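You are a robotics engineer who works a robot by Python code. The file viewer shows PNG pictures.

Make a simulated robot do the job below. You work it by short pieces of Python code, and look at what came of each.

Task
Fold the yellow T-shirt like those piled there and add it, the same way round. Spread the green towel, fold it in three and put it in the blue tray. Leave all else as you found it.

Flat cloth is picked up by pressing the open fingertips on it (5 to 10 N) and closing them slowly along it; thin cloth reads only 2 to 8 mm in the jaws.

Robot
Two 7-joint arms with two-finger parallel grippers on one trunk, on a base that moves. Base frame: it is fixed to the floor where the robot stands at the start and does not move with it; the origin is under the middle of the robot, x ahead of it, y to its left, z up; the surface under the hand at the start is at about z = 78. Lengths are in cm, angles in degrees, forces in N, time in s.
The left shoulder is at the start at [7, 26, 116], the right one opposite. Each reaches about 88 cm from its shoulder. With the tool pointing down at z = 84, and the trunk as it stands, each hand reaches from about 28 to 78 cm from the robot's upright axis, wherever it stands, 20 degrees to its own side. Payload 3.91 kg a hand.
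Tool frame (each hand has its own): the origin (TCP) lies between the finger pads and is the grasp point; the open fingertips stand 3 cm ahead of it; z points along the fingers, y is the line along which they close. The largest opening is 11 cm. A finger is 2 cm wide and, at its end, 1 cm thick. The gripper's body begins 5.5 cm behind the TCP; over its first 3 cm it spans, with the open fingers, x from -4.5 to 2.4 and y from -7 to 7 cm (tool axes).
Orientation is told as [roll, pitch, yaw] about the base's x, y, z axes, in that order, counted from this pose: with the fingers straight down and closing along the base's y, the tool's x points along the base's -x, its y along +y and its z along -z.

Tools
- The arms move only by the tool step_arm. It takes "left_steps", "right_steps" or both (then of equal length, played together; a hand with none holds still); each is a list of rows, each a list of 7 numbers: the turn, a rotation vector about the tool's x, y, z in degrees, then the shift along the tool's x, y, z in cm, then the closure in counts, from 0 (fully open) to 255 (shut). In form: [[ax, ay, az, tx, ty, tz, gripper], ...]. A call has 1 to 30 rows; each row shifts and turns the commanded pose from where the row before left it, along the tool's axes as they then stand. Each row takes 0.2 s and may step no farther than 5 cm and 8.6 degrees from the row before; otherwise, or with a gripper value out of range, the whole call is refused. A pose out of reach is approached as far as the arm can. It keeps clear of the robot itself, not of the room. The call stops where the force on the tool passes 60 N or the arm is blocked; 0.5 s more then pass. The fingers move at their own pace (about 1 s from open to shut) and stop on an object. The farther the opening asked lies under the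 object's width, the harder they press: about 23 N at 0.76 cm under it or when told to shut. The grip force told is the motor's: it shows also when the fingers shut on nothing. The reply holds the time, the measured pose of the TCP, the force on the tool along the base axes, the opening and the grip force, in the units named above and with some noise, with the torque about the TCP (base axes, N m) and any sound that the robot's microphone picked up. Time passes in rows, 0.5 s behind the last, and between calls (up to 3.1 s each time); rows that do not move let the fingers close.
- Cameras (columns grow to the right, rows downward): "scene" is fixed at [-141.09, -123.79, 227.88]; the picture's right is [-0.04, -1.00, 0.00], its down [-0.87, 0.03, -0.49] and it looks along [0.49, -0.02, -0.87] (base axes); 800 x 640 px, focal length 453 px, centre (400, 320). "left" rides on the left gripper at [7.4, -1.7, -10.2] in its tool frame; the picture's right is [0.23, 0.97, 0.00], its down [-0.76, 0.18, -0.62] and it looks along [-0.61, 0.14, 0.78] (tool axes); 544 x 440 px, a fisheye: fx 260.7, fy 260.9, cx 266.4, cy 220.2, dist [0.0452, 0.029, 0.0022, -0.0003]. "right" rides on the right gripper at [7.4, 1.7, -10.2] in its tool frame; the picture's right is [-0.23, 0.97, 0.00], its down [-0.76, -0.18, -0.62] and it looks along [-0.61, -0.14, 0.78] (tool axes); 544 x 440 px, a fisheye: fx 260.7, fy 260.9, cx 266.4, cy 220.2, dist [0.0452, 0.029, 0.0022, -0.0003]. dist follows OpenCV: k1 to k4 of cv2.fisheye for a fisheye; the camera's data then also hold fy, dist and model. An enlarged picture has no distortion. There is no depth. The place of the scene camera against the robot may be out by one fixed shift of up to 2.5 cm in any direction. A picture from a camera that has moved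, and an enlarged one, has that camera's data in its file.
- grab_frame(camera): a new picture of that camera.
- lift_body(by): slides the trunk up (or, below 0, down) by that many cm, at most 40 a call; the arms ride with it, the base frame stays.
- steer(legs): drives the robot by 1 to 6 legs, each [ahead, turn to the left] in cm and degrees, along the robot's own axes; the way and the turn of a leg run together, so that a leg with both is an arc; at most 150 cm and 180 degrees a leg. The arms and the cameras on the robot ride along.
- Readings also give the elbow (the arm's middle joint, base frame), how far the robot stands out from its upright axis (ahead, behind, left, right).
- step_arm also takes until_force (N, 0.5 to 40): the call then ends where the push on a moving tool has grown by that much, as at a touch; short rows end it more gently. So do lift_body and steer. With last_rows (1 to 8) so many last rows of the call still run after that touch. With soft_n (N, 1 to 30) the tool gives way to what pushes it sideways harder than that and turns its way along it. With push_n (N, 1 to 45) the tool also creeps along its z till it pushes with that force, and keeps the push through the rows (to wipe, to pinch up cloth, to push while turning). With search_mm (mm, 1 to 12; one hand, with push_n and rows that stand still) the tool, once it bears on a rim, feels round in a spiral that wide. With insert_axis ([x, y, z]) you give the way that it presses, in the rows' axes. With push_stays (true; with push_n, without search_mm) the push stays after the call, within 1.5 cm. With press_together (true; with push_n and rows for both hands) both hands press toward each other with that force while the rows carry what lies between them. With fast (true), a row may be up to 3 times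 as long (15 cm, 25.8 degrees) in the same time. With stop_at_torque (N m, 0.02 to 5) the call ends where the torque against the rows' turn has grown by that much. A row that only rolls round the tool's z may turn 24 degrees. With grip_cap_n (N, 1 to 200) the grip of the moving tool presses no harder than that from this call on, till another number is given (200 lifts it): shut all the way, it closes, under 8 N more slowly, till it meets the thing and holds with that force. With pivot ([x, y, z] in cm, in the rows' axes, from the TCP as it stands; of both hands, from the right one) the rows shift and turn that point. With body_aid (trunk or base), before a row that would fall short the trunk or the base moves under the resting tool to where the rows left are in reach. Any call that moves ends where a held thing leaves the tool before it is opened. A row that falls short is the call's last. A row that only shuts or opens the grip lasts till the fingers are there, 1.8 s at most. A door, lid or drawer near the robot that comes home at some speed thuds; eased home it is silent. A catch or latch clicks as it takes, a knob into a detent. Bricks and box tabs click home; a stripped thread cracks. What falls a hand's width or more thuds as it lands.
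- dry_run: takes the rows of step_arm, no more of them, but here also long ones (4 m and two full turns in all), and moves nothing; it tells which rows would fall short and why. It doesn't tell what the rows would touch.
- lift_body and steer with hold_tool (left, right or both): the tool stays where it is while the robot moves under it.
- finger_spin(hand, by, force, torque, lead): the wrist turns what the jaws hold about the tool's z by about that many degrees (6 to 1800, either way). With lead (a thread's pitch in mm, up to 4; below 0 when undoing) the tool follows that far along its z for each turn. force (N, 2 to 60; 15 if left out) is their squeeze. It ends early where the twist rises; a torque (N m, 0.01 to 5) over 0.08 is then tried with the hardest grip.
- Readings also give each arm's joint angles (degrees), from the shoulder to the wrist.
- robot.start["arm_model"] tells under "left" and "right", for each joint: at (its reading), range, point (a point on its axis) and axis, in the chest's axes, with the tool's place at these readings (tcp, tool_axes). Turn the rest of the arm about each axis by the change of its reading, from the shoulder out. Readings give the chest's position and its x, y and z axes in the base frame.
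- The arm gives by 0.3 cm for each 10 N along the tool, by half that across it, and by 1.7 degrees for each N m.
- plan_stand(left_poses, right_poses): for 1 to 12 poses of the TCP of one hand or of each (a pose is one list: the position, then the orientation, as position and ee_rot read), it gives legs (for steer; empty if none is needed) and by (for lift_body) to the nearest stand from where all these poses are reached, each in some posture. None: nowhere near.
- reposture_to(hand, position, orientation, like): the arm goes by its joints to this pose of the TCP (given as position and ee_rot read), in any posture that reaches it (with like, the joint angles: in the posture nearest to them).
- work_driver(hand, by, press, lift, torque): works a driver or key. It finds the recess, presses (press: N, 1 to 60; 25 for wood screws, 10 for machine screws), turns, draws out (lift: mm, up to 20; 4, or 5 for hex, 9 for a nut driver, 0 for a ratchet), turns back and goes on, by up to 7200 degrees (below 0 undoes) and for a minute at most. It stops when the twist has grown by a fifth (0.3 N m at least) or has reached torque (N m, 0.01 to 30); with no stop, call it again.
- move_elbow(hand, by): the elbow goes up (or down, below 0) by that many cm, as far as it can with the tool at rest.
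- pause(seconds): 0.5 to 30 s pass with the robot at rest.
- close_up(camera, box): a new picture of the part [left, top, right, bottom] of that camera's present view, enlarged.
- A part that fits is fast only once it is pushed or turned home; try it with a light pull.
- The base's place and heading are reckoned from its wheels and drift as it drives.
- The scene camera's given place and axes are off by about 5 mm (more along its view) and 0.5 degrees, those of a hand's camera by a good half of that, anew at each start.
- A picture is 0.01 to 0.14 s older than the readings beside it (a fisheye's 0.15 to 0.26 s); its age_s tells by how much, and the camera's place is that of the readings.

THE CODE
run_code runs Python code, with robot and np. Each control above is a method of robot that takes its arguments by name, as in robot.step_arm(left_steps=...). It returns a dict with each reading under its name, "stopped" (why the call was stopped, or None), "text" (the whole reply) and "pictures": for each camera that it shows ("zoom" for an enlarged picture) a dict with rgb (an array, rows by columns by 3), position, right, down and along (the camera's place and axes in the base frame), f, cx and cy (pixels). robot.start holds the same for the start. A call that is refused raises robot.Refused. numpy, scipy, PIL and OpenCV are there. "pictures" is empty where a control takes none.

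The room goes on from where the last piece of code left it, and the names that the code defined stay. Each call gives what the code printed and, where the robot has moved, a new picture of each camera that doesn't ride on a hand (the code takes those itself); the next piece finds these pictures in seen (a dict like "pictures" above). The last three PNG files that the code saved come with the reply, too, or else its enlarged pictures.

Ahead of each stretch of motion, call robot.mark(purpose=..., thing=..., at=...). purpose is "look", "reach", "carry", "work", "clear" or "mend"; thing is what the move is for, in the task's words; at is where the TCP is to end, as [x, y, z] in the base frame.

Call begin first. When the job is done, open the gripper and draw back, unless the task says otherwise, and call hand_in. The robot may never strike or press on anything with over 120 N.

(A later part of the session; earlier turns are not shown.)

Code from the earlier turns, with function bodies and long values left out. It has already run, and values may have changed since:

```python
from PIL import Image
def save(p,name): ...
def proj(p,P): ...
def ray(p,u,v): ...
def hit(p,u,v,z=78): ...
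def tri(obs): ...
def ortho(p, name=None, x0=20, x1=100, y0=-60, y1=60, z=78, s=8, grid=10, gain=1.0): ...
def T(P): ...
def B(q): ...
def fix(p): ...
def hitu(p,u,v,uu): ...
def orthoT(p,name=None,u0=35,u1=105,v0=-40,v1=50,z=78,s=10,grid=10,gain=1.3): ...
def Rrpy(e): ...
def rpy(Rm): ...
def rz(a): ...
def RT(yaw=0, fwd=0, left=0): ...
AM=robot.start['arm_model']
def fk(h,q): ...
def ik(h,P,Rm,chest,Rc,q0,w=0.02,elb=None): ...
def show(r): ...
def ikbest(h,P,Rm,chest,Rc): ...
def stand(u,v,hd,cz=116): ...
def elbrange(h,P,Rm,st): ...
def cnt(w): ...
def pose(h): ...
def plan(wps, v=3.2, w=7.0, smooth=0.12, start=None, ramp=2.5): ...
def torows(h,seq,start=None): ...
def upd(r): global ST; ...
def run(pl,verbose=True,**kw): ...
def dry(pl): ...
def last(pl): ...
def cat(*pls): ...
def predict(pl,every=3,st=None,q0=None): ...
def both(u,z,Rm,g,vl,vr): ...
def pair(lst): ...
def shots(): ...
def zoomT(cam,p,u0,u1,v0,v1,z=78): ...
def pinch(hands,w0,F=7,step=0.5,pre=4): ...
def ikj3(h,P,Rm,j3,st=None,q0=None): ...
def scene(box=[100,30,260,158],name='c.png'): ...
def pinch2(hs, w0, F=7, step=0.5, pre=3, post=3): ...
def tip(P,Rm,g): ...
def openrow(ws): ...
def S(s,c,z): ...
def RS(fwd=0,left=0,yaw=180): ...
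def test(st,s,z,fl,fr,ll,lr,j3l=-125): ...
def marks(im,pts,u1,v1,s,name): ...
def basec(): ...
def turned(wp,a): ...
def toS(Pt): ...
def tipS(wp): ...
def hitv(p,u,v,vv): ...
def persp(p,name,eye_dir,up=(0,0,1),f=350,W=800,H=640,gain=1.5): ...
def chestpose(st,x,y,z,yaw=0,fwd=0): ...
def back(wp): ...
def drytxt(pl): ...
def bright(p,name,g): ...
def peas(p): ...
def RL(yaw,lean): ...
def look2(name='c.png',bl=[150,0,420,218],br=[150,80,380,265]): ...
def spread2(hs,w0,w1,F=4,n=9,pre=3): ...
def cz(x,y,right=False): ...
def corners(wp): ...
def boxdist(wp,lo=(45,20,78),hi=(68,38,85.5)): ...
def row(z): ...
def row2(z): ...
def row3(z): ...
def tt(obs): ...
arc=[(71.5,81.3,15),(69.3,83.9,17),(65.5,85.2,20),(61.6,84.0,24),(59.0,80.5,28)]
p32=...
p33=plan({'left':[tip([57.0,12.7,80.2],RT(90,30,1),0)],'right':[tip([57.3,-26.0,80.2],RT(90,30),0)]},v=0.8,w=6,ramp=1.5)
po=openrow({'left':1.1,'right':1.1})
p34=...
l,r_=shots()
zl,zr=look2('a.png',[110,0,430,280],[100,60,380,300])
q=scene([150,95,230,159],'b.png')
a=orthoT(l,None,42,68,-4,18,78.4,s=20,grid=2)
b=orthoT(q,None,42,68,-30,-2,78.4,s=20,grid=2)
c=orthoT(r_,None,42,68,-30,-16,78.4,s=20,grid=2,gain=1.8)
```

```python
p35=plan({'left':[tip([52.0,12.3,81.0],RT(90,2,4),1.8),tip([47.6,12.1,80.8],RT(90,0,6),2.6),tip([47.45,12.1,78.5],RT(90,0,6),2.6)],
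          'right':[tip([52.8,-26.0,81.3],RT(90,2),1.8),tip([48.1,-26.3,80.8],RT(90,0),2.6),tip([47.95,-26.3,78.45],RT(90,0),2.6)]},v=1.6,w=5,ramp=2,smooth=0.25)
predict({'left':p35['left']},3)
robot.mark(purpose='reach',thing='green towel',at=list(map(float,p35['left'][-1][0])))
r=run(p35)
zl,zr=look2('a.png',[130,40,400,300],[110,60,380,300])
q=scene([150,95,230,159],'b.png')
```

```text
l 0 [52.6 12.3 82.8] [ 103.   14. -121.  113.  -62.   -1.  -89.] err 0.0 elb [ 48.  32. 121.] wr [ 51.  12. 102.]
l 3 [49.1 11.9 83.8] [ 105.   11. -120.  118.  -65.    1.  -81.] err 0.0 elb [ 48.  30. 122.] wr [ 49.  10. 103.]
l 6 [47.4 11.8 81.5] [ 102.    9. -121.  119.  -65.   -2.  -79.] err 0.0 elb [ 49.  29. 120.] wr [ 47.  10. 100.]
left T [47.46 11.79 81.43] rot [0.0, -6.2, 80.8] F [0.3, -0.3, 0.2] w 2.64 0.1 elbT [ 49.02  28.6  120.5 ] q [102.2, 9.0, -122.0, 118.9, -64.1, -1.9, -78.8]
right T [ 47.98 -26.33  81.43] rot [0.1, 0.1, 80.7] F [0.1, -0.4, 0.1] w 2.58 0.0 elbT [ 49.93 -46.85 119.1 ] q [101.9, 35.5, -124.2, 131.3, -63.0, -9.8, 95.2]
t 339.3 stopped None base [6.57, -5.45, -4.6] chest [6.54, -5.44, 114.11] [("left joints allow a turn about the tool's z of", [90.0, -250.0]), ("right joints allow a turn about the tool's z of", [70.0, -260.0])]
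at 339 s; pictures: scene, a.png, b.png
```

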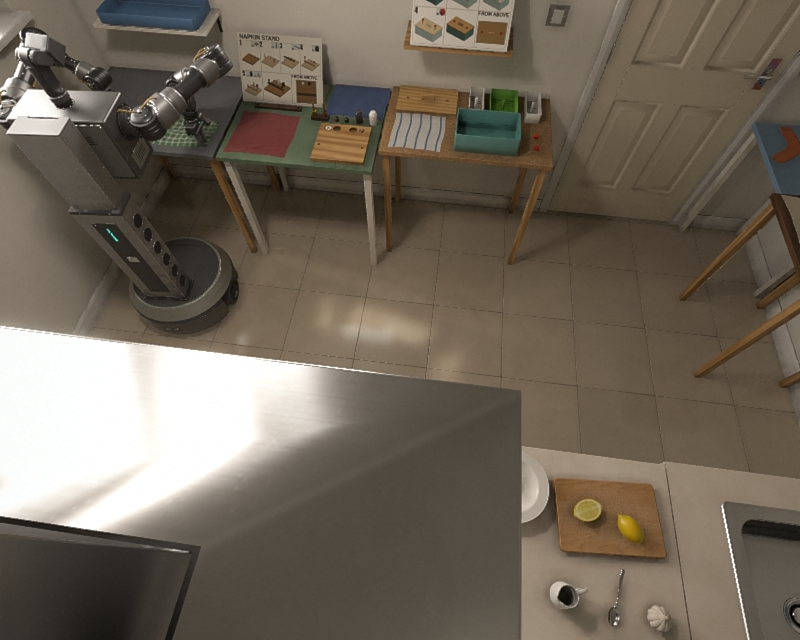

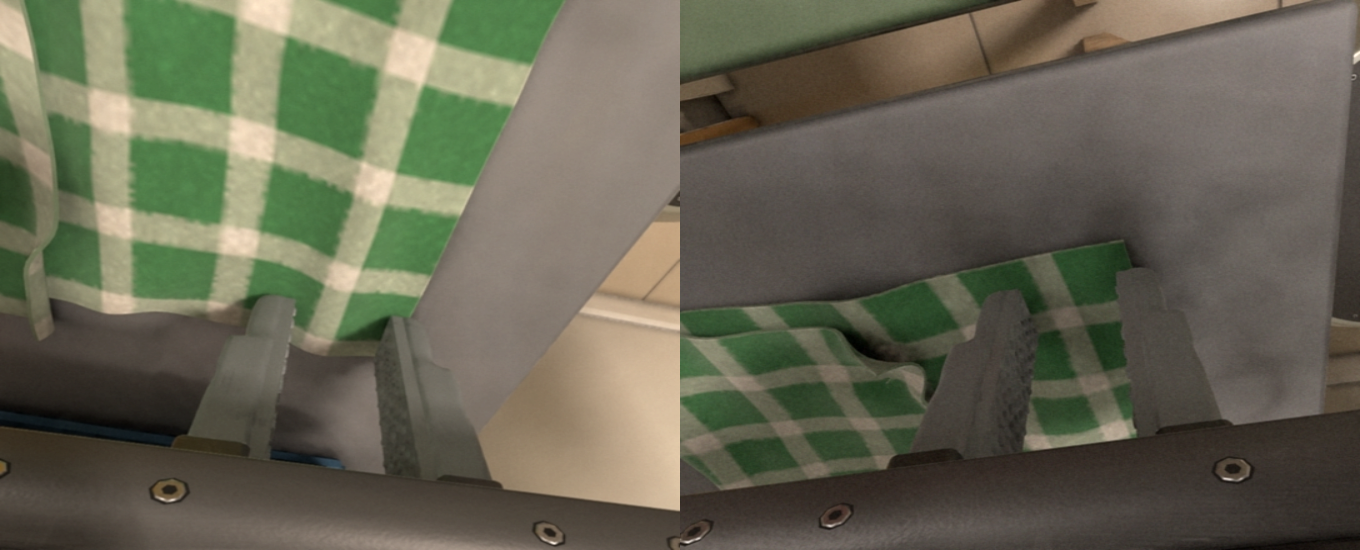

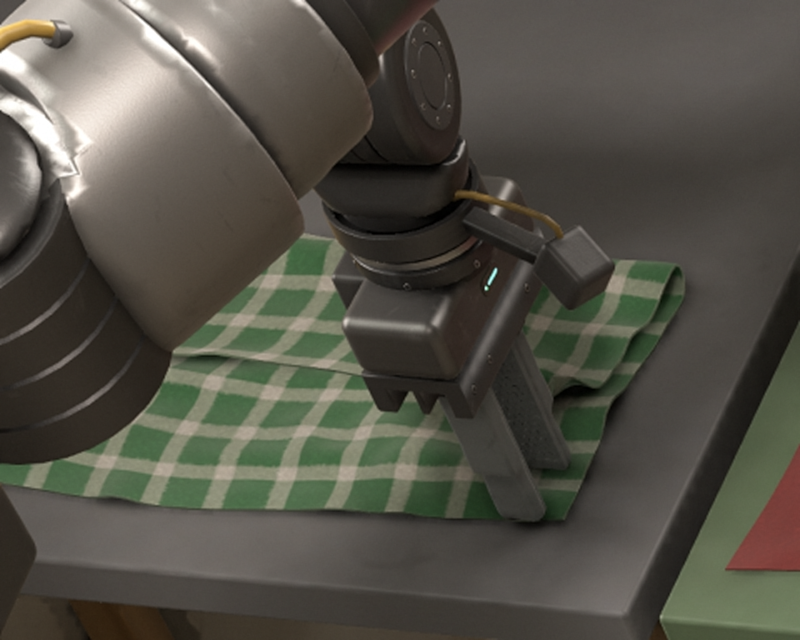

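```python
r=pinch2({'left':None,'right':None},2.6,F=7,step=0.45,pre=2)
l,r_=shots()
zl,zr=look2('a.png',[130,40,400,300],[110,60,380,300])
a=orthoT(l,None,42,68,-4,18,78.6,s=20,grid=2);c=orthoT(r_,None,42,68,-30,-16,78.6,s=20,grid=2,gain=1.8)
Image.fromarray(np.hstack([a,c])).save('c.png')
```

```text
left T [47.43 11.82 81.21] rot [-0.1, -6.3, 80.6] F [0.8, 1.2, 8.8] w 0.3 3.9 elbT [ 49.02  28.6  120.2 ] q [101.8, 9.0, -122.1, 118.7, -64.2, -2.3, -79.2]
right T [ 47.91 -26.27  81.18] rot [0.1, 0.3, 80.9] F [0.5, -0.6, 4.2] w 0.45 3.6 elbT [ 50.01 -46.73 118.7 ] q [101.3, 35.3, -124.1, 130.9, -63.1, -10.1, 95.0]
t 346.7 stopped None base [6.57, -5.45, -4.6] chest [6.46, -5.4, 114.11] [('left_mean force', [0.7, 0.4, 6.89]), ('right_mean force', [0.25, -0.75, 6.67]), ("left joints allow a turn about the tool's z of", [90.0, -250.0]), ("right joints allow a turn about the tool's z of", [70.0, -260.0])]
at 347 s; pictures: scene, a.png, c.png
```

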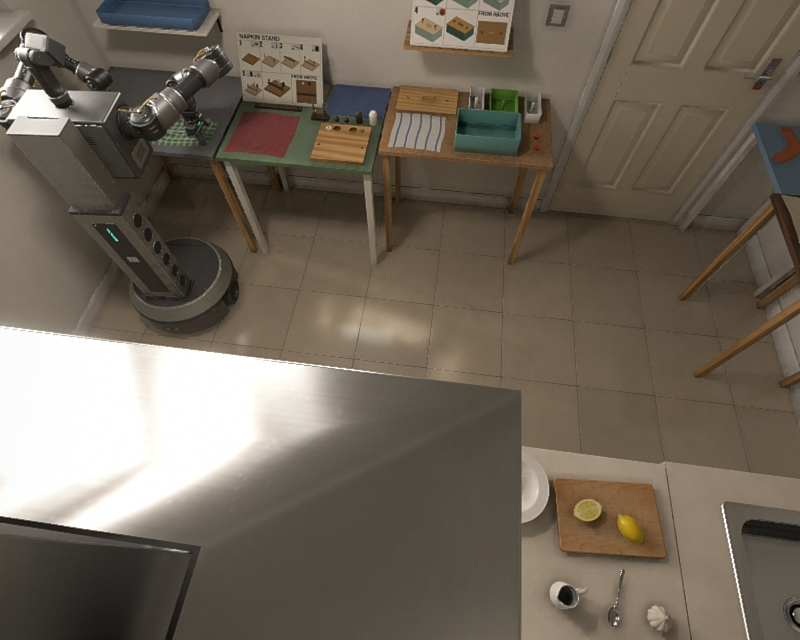

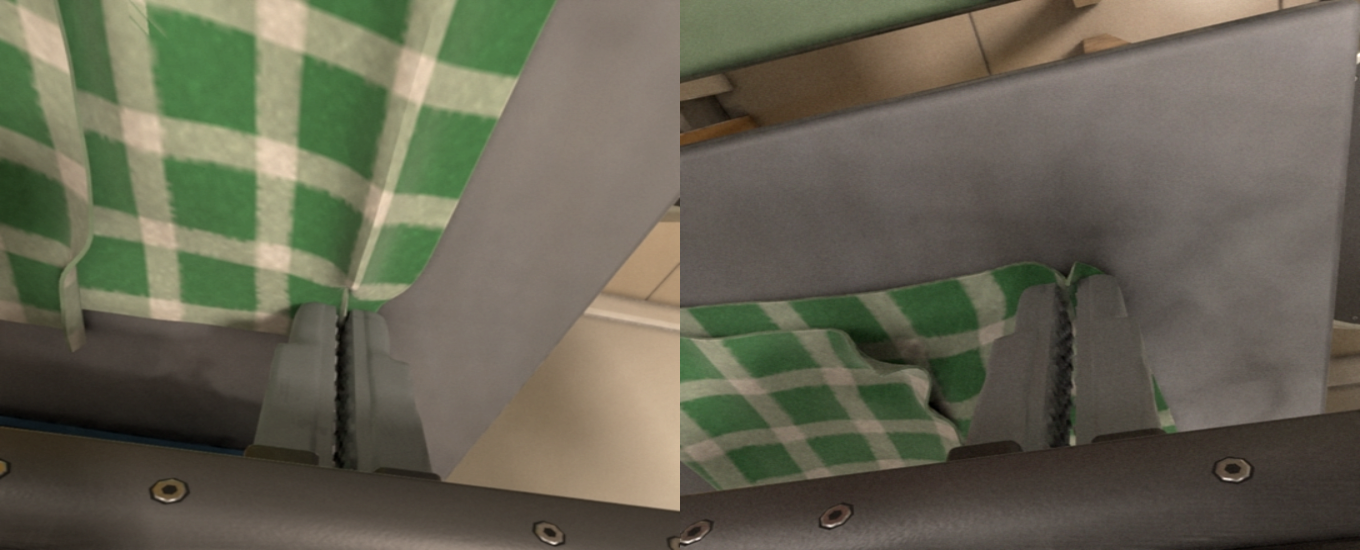

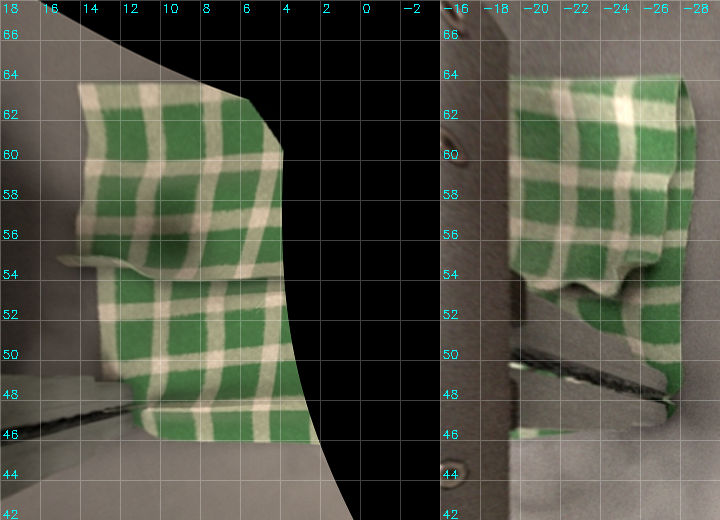

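```python
arcL=[(48.2,80.9,-3,6),(50.6,83.8,-9,5),(54.5,85.0,-16,4),(58.3,84.0,-22,2),(61.0,80.8,-27,0)]
arcR=[(48.7,80.7,-3),(50.9,83.4,-9),(54.5,84.6,-16),(58.1,83.6,-22),(60.7,80.8,-27)]
p36=plan({'left':[tip([u,12.25,z],RT(90,f,lf),0) for u,z,f,lf in arcL],'right':[tip([u,-26.4,z],RT(90,f),0) for u,z,f in arcR]},v=1.5,w=6,ramp=2.5,smooth=0.2)
dry(p36)
robot.mark(purpose='work',thing='green towel',at=list(map(float,p36['left'][-1][0])))
r=run(p36)
l,r_=shots()
zl,zr=look2('a.png',[150,0,430,280],[150,80,350,280])
q=scene([150,95,230,159],'b.png')
a=orthoT(l,None,46,70,-4,18,78.8,s=20,grid=2);b=orthoT(q,None,46,70,-30,-2,78.6,s=20,grid=2);c=orthoT(r_,None,46,70,-30,-16,78.8,s=20,grid=2,gain=1.8)
Image.fromarray(np.hstack([a,b,c])).save('c.png')
```

```text
15 rows: every row is in reach
left T [62.44 12.3  83.24] rot [27.1, -0.1, 80.8] F [0.1, -0.4, 0.2] w 0.28 2.9 elbT [ 49.8   17.68 116.5 ] q [97.7, -9.0, -146.0, 49.8, -67.2, 63.0, -131.0]
right T [ 62.11 -26.54  83.16] rot [26.9, -0.1, 80.3] F [-0.3, -0.4, 0.2] w 0.18 22.8 elbT [ 53.54 -36.12 118.6 ] q [100.4, 18.0, -133.1, 71.7, -71.4, 43.9, 52.4]
t 350.2 stopped None base [6.57, -5.45, -4.6] chest [6.56, -5.46, 114.07] [("left joints allow a turn about the tool's z of", [40.0, -320.0]), ("right joints allow a turn about the tool's z of", [120.0, -230.0])]
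at 350 s; pictures: scene, a.png, b.png, c.png
```

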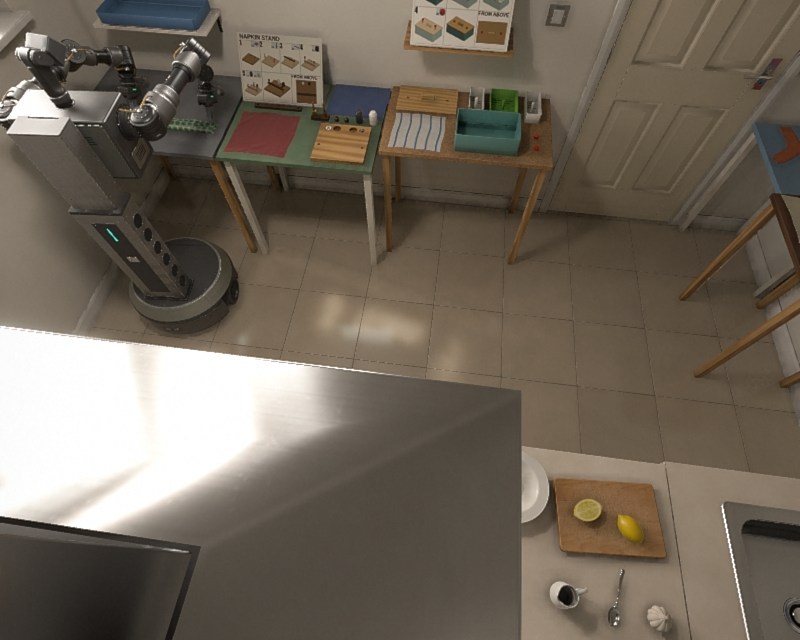

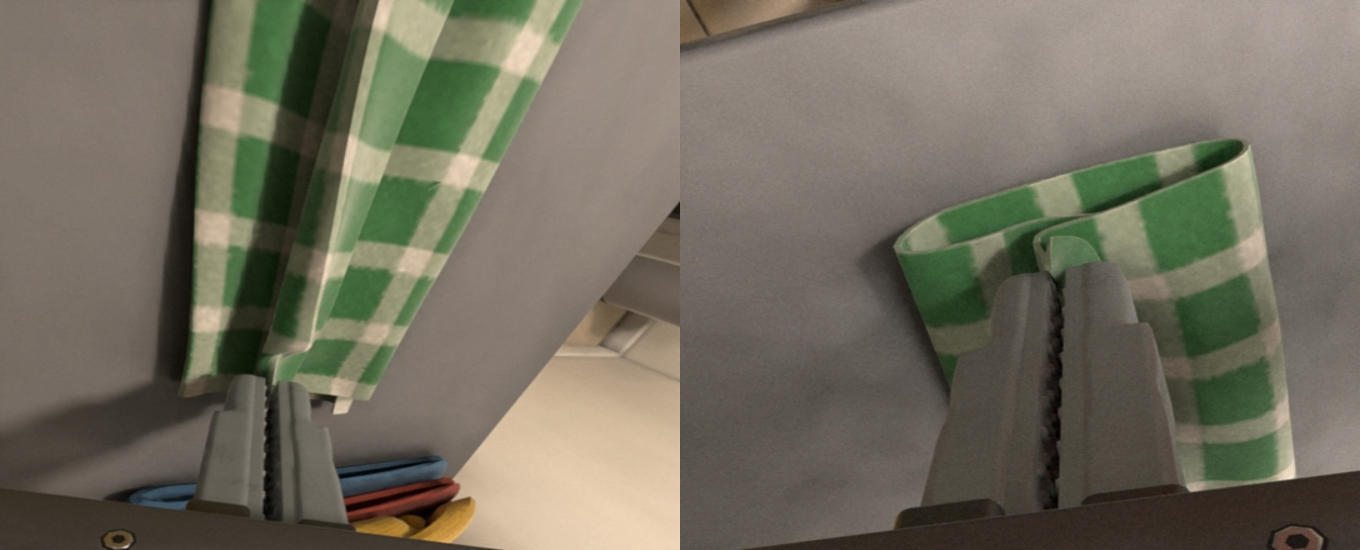

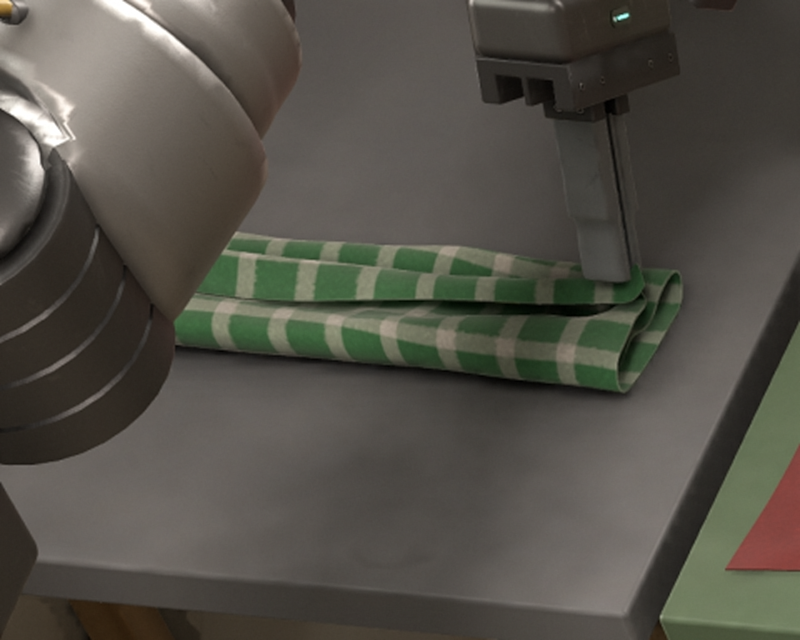

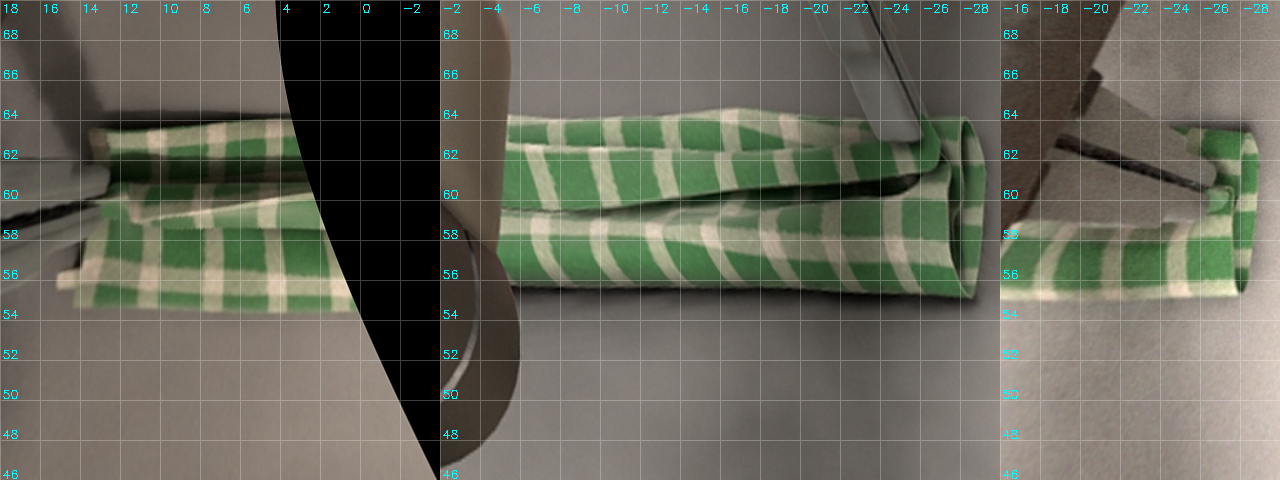

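```python
po=openrow({'left':1.1,'right':1.1})
p37=plan({'left':[tip([62.0,11.6,79.9],RT(90,-15,0),1.3),tip([65.0,11.4,79.8],RT(90,-2,0),1.5)],
          'right':[tip([61.8,-25.9,80.0],RT(90,-15),1.3),tip([64.8,-25.9,79.9],RT(90,-2),1.5)]},v=1.2,w=7,ramp=1.2,start=last(po))
robot.mark(purpose='work',thing='green towel',at=list(map(float,p37['left'][-1][0])))
r=run(cat(po,p37))
l,r_=shots()
zl,zr=look2('a.png',[170,0,450,280],[180,70,400,290])
q=scene([150,95,230,159],'b.png')
a=orthoT(l,None,46,70,-4,18,79,s=20,grid=2);b=orthoT(q,None,46,70,-30,-2,79,s=20,grid=2);c=orthoT(r_,None,46,70,-30,-16,79,s=20,grid=2,gain=1.8)
Image.fromarray(np.hstack([a,b,c])).save('c.png')
```

```text
left T [65.07 11.45 82.78] rot [1.8, 0.1, 80.6] F [0.2, 0.1, 0.0] w 1.47 0.0 elbT [ 49.49  26.34 119.3 ] q [100.6, 5.3, -124.5, 75.4, -60.4, 19.9, -113.2]
right T [ 64.91 -25.84  82.94] rot [2.0, 0.1, 80.8] F [-0.2, -0.5, 0.1] w 1.48 0.0 elbT [ 51.88 -42.07 120.  ] q [102.8, 27.7, -124.7, 91.5, -61.9, 12.4, 67.5]
t 352.1 stopped None base [6.58, -5.45, -4.6] chest [6.57, -5.42, 114.06] [("left joints allow a turn about the tool's z of", [70.0, -290.0]), ("right joints allow a turn about the tool's z of", [110.0, -240.0])]
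at 352 s; pictures: scene, a.png, b.png, c.png
```

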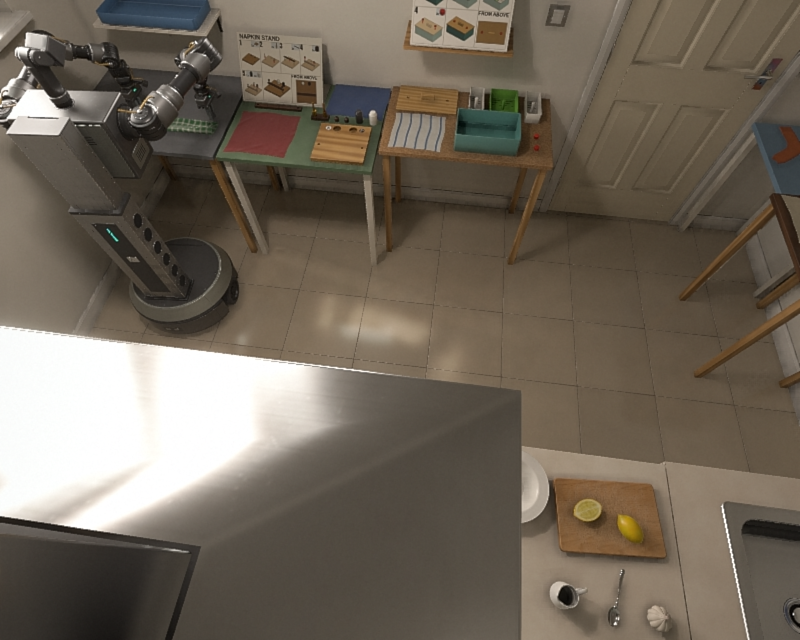

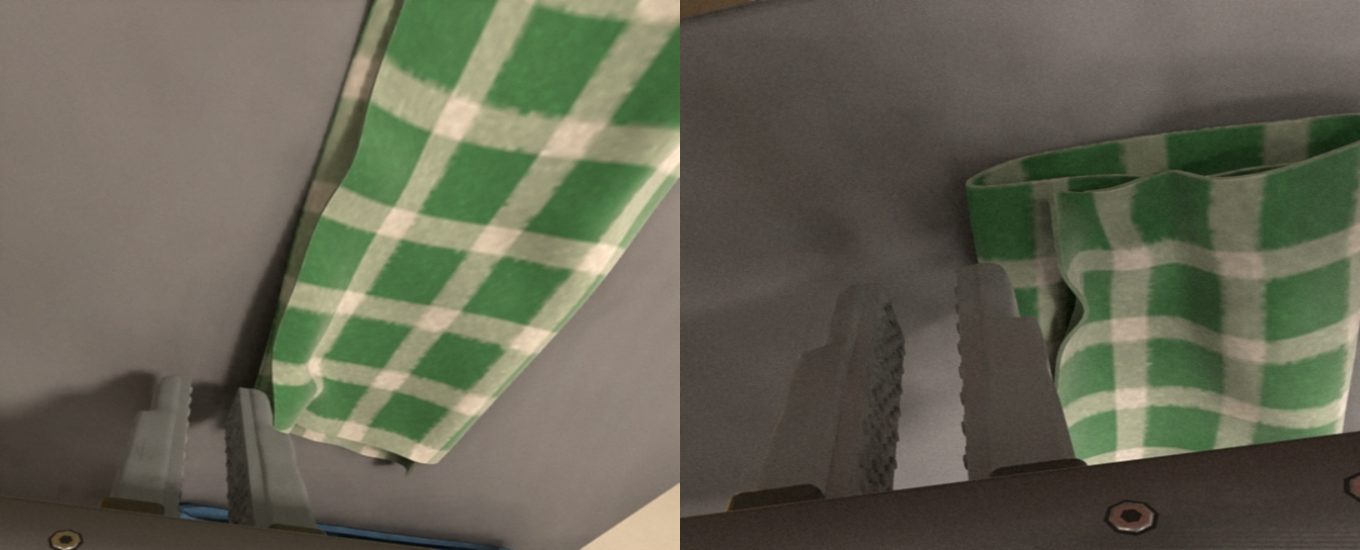

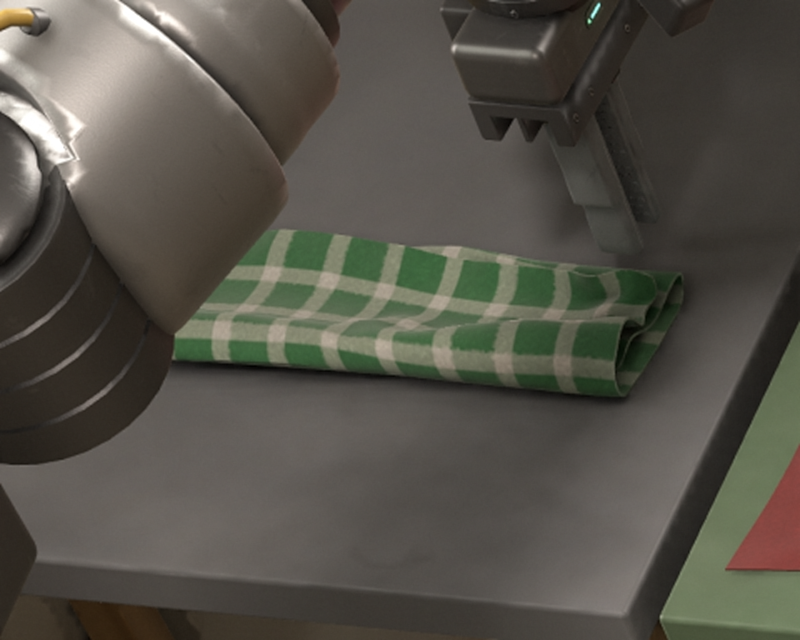

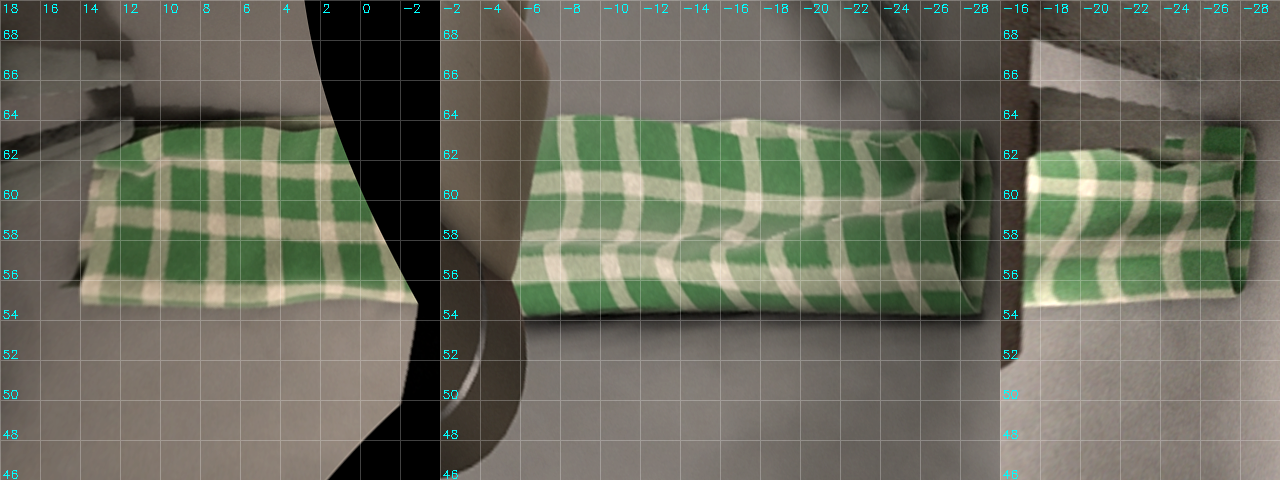

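```python
p38=plan({'left':[tip([65.0,11.2,82.8],RT(105,0,0),2.0),tip([60.5,10.3,83.2],RT(165,2,0),4.0),tip([59.2,10.1,81.5],RT(180,3,0),4.2),tip([59.2,10.1,79.0],RT(180,3,0),4.2)],
          'right':[tip([64.8,-25.6,83.2],RT(105,0),2.0),tip([60.5,-24.2,83.8],RT(165,2),4.0),tip([59.4,-23.9,82],RT(180,3),4.2),tip([59.4,-23.9,79.2],RT(180,3),4.2)]},v=1.6,w=8,ramp=2,smooth=0.25)
dry(p38);predict(p38,4)
st=stand(24.6,-2.9,4.7,140)
for fw in (10,14):
    tl=tip([91.5,15.1,112.8],RT(180,fw),0);tr=tip([91.5,-15.8,112.8],RT(180,fw),0)
    print(fw,ikj3('left',B(tl[0]),tl[1],-122,st,q0=[100,3,-122,55,-65,22,-200]),ikj3('right',B(tr[0]),tr[1],-124,st,q0=[105,19,-124,74,-62,16,-28]))
print(AM['left']['range'],AM['right']['range'])
```

```text
15 rows: every row is in reach
l 0 [65.1 11.4 83.5] [ 101.    6. -123.   76.  -61.   19. -110.] err 0.0 elb [ 49.  27. 120.] wr [ 66.  11. 102.]
l 4 [63.6 10.9 85.9] [ 101.    9. -116.   83.  -67.   14.  -78.] err 0.0 elb [ 49.  29. 120.] wr [ 63.  11. 105.]
l 8 [61.4 10.5 86.1] [ 100.   12. -110.   89.  -71.    8.  -45.] err 0.0 elb [ 49.  30. 119.] wr [ 61.  11. 105.]
l 12 [59.1 10.1 84. ] [  96.   13. -107.   95.  -73.    1.  -13.] err 0.0 elb [ 49.  31. 117.] wr [ 58.  10. 103.]
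l 14 [59.  10.1 82. ] [  94.   13. -108.   94.  -72.   -0.  -14.] err 0.0 elb [ 49.  31. 116.] wr [ 58.  10. 101.]
r 0 [ 64.9 -25.8  83.7] [ 104.   28. -125.   92.  -62.   13.   65.] err 0.0 elb [ 52. -42. 121.] wr [ 65. -26. 103.]
r 4 [ 63.4 -25.2  86.3] [ 109.   28. -127.  100.  -60.   12.   41.] err 0.0 elb [ 51. -42. 124.] wr [ 63. -25. 105.]
r 8 [ 61.4 -24.5  86.6] [ 112.   28. -130.  106.  -57.    9.   17.] err 0.0 elb [ 51. -42. 125.] wr [ 61. -24. 106.]
r 12 [ 59.3 -23.9  84.4] [ 111.   27. -132.  111.  -53.    3.   -6.] err 0.0 elb [ 51. -42. 124.] wr [ 58. -24. 103.]
r 14 [ 59.2 -23.9  82.2] [ 108.   26. -133.  110.  -52.    1.   -7.] err 0.0 elb [ 51. -42. 123.] wr [ 58. -24. 101.]
10 (array([ 104.,    5., -122.,   63.,  -62.,   18.,  -34.]), np.float64(0.0), array([ 66.,  27., 148.])) (array([ 107.,   14., -124.,   76.,  -61.,   14.,  -22.]), np.float64(0.0), array([ 70., -32., 149.]))
14 (array([ 105.,    7., -122.,   69.,  -59.,   12.,  -29.]), np.float64(0.0), array([ 66.,  29., 148.])) (array([ 108.,   15., -124.,   81.,  -59.,    8.,  -18.]), np.float64(0.0), array([ 70., -33., 150.]))
[[-66.0, 170.0], [-23.0, 147.0], [-147.0, 147.0], [2.0, 144.0], [-84.0, 84.0], [-115.0, 115.0], [-172.0, 172.0]] [[-66.0, 170.0], [-23.0, 147.0], [-147.0, 147.0], [2.0, 144.0], [-84.0, 84.0], [-115.0, 115.0], [-172.0, 172.0]]
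at 352 s; pictures: scene
```

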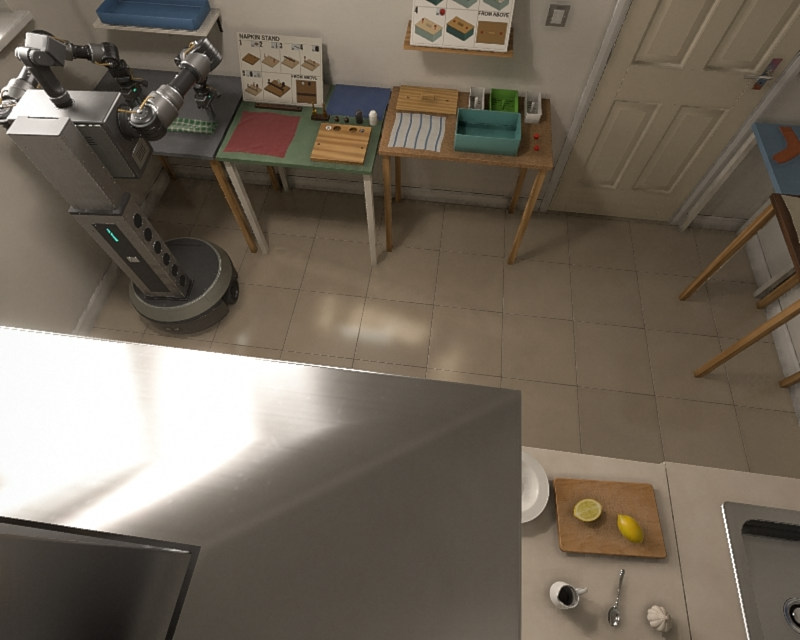

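```python
robot.mark(purpose='reach',thing='green towel',at=list(map(float,p38['left'][-1][0])))
r=run(p38)
l,r_=shots()
zl,zr=look2('a.png',[130,40,410,300],[130,40,410,300])
q=scene([170,100,230,148],'b.png')
```

```text
left T [59.06 10.07 82.03] rot [-0.1, 2.6, 170.9] F [0.1, -0.1, 0.0] w 4.17 0.0 elbT [ 49.09  30.03 117.4 ] q [97.1, 11.4, -113.8, 94.5, -66.7, 2.7, -11.9]
right T [ 59.21 -23.99  82.2 ] rot [-0.3, 3.1, 170.8] F [0.1, -0.3, 0.5] w 3.98 0.2 elbT [ 51.2 -43.5 120.4] q [103.8, 29.9, -125.0, 109.5, -59.1, -0.6, -8.7]
t 355.6 stopped None base [6.57, -5.45, -4.6] chest [6.55, -5.42, 114.0] [("left joints allow a turn about the tool's z of", [170.0, -190.0]), ("right joints allow a turn about the tool's z of", [180.0, -160.0])]
at 356 s; pictures: scene, a.png, b.png
```

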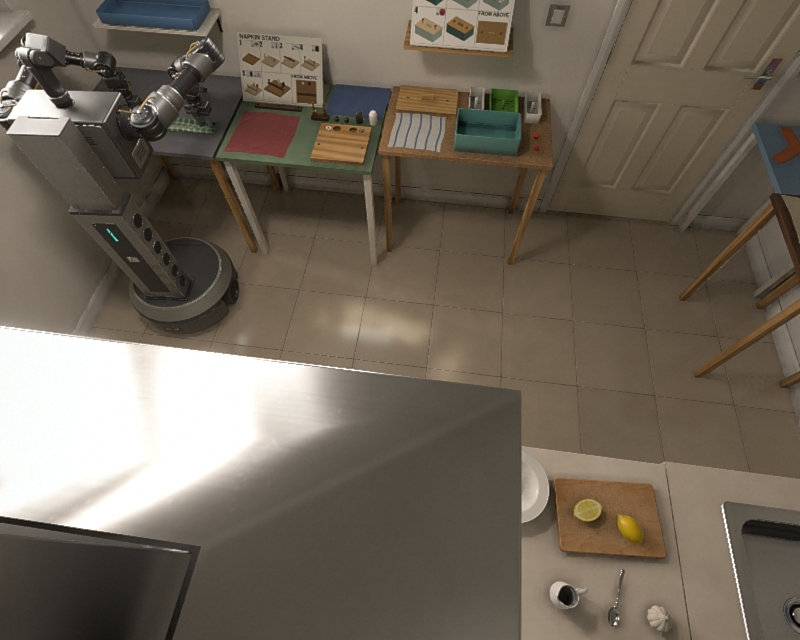

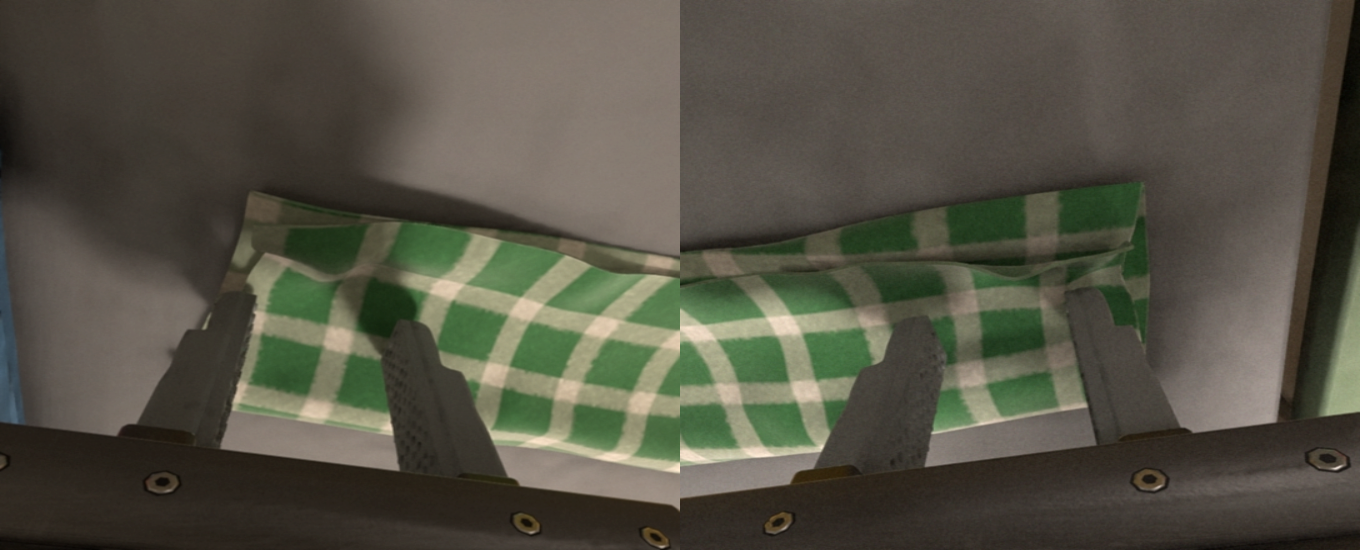

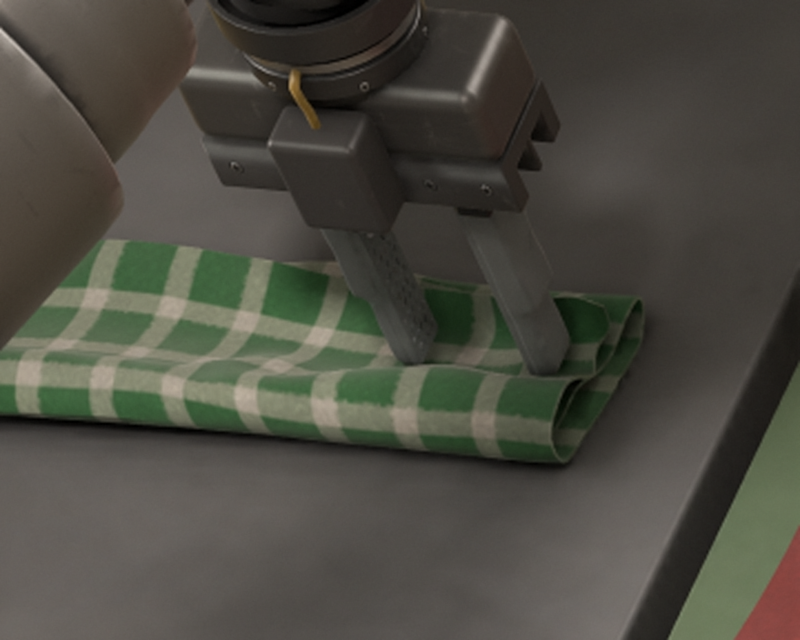

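```python
r=pinch2({'left':[0,-1,0],'right':[0,1,0]},4.1,F=8,step=0.45,pre=3)
l,r_=shots()
zl,zr=look2('a.png',[150,50,390,290],[150,50,390,290])
q=scene([170,100,230,148],'b.png')
```

```text
left T [59.09  8.3  81.31] rot [-0.3, 2.9, 170.7] F [0.5, 1.7, 8.4] w 0.33 23.2 elbT [ 49.48  28.27 116.7 ] q [96.0, 8.7, -113.7, 92.3, -66.8, 2.1, -11.4]
right T [ 59.24 -22.2   81.33] rot [-0.1, 3.1, 170.6] F [-0.9, -2.1, 7.4] w 0.85 22.8 elbT [ 52.01 -41.64 119.6 ] q [102.1, 27.1, -124.1, 107.7, -59.2, -1.0, -7.2]
t 358.9 stopped None base [6.57, -5.45, -4.6] chest [6.4, -5.4, 114.0] [('left_mean force', [0.34, 1.91, 8.02]), ('right_mean force', [-0.63, -2.37, 7.64]), ("left joints allow a turn about the tool's z of", [170.0, -190.0]), ("right joints allow a turn about the tool's z of", [180.0, -170.0])]
at 359 s; pictures: scene, a.png, b.png
```

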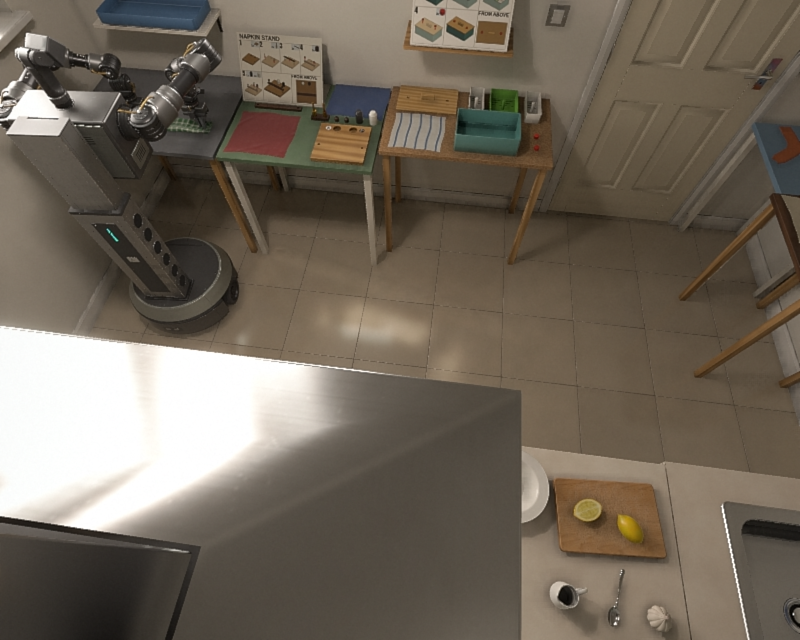

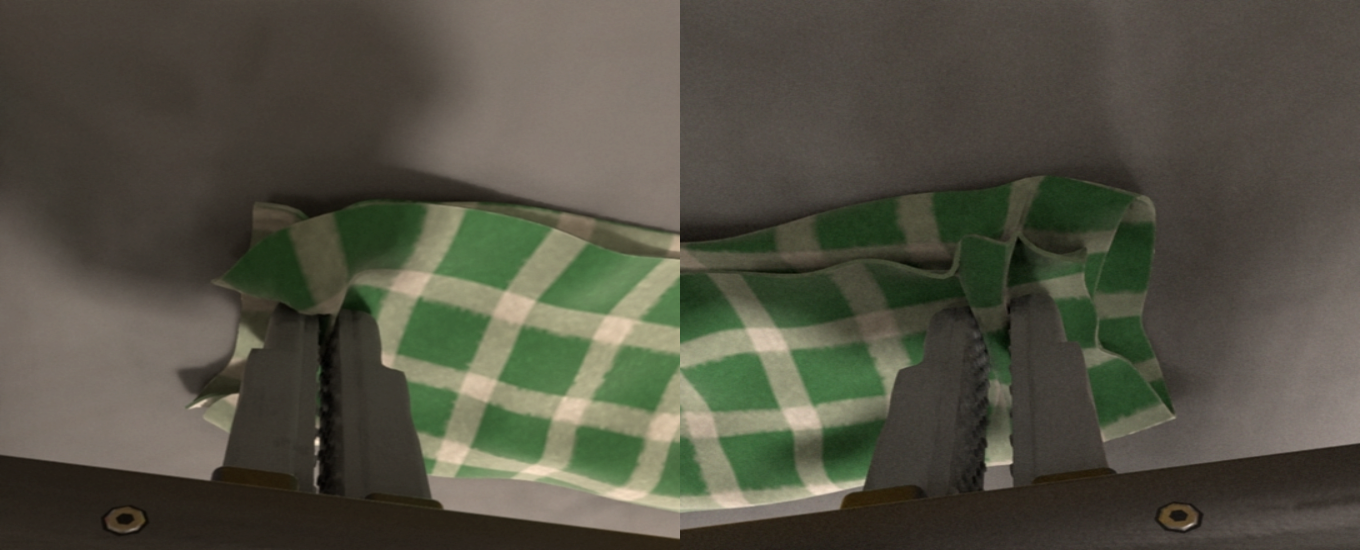

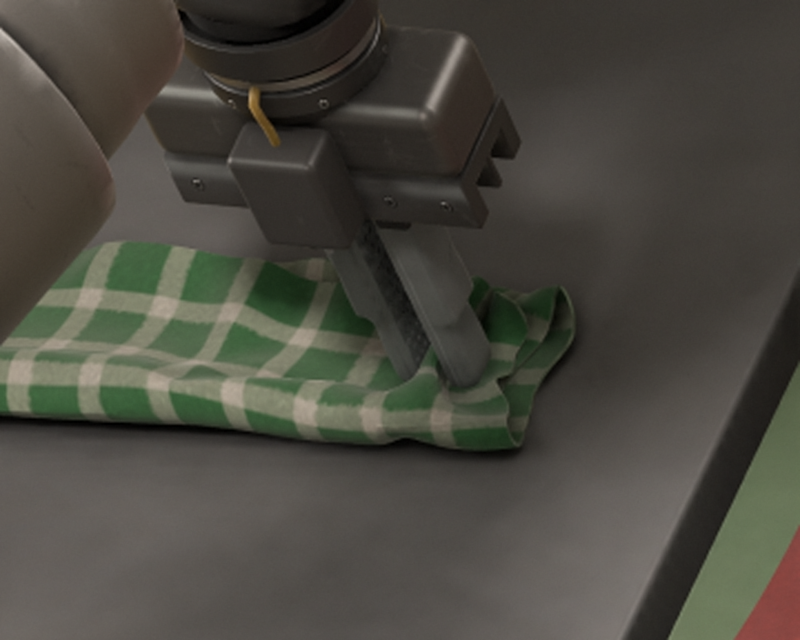

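```python
robot.mark(purpose='mend',thing='green towel',at=list(map(float,B([59.4,11.2,81.4]))))
r=spread2({'left':[0,1,0]},0.4,{'left':4.0},F=4,n=6,pre=0)
p39=plan({'left':[tip([59.2,10.2,81.8],RT(172,3,0),4.0),tip([59.4,11.0,82.6],RT(100,0,1),4.0),tip([59.4,11.2,81.8],RT(90,0,1),4.0)]},v=1.6,w=8,ramp=2,smooth=0.25)
r=run(p39)
l,r_=shots()
zl,zr=look2('a.png',[140,20,420,300],[150,50,390,290])
orthoT(l,'b.png',50,68,0,18,79,s=30,grid=2);
```

```text
left T [59.03 10.02 81.34] rot [-0.1, 3.2, 170.8] F [0.9, -1.3, 4.5] w 4.01 0.0 elbT [ 49.19  30.04 116.8 ] q [96.2, 11.4, -113.9, 94.3, -66.4, 1.3, -12.2]
right T [ 59.25 -22.2   81.33] rot [-0.1, 3.0, 170.6] F [-1.5, -1.9, 7.7] w 0.85 22.8 elbT [ 52.03 -41.74 119.6 ] q [102.1, 27.1, -124.1, 107.8, -59.2, -1.0, -7.2]
t 360.5 stopped None base [6.57, -5.45, -4.6] chest [6.45, -5.41, 114.0] [("left joints allow a turn about the tool's z of", [170.0, -190.0])]
left T [59.35 11.19 84.59] rot [0.1, -0.7, 81.0] F [0.4, 0.0, 0.3] w 4.04 0.0 elbT [ 48.5   28.71 122.7 ] q [105.8, 9.1, -124.4, 94.7, -57.9, 13.1, -100.0]
right T [ 59.26 -22.2   81.33] rot [-0.2, 3.0, 170.6] F [-1.0, -1.1, 8.2] w 0.85 22.9 elbT [ 52.03 -41.74 119.6 ] q [102.0, 27.2, -124.1, 107.8, -59.1, -1.1, -7.3]
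t 363.7 stopped None base [6.57, -5.45, -4.6] chest [6.48, -5.39, 114.05] [("left joints allow a turn about the tool's z of", [80.0, -280.0])]
at 364 s; pictures: scene, a.png, b.png
```

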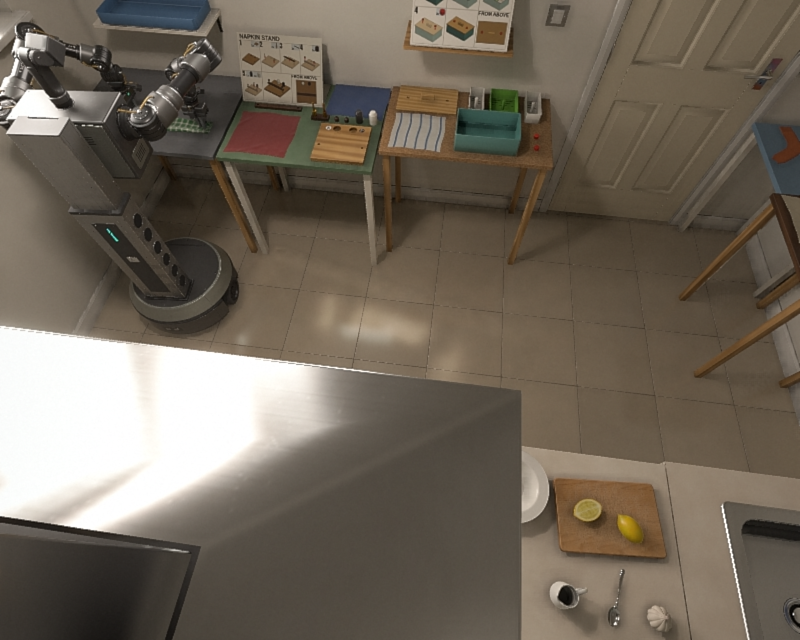

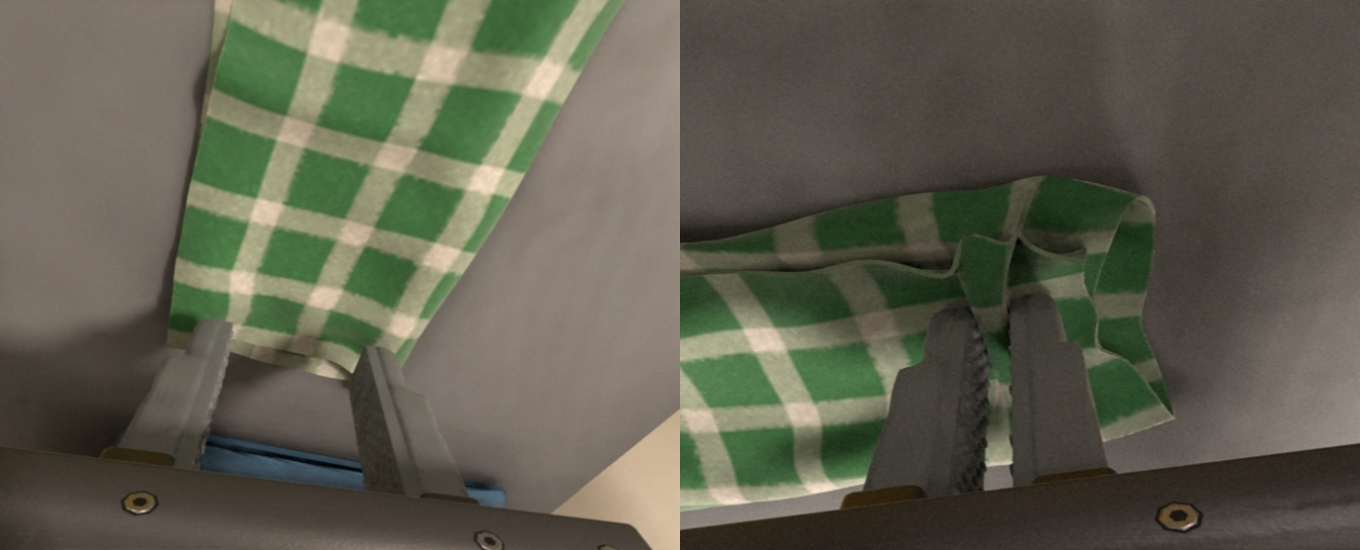

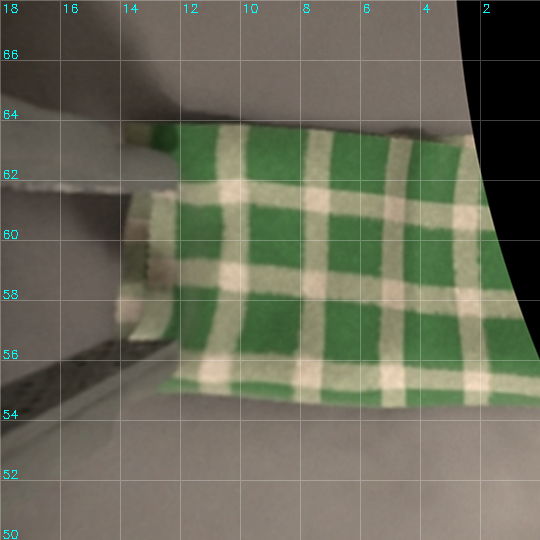

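```python
p40=plan({'left':[tip([59.45,11.0,78.8],RT(90,0,0.5),4.04)]},v=1.2,w=5,ramp=2)
robot.mark(purpose='reach',thing='green towel',at=list(map(float,p40['left'][-1][0])))
r=run(p40,verbose=False)
r=pinch2({'left':None},4.04,F=8,step=0.45,pre=3)
zl,zr=look2('a.png',[160,60,380,280],[150,50,390,290])
```

```text
left T [59.45 10.97 81.29] rot [0.1, -0.8, 80.6] F [-1.1, -0.1, 6.6] w 0.48 2.6 elbT [ 49.2   28.12 120.1 ] q [101.9, 8.0, -125.6, 92.1, -56.5, 10.7, -101.4]
right T [ 59.23 -22.2   81.34] rot [-0.3, 3.2, 170.6] F [0.4, -1.0, 7.5] w 0.84 22.8 elbT [ 52.03 -41.74 119.6 ] q [102.0, 27.2, -124.1, 107.8, -59.1, -1.2, -7.3]
t 372.4 stopped None base [6.57, -5.45, -4.6] chest [6.4, -5.41, 114.06] [('left_mean force', [-1.18, 0.01, 7.25]), ('right_mean force', [0.23, -1.07, 7.31]), ("left joints allow a turn about the tool's z of", [80.0, -280.0])]
at 372 s; pictures: scene, a.png
```

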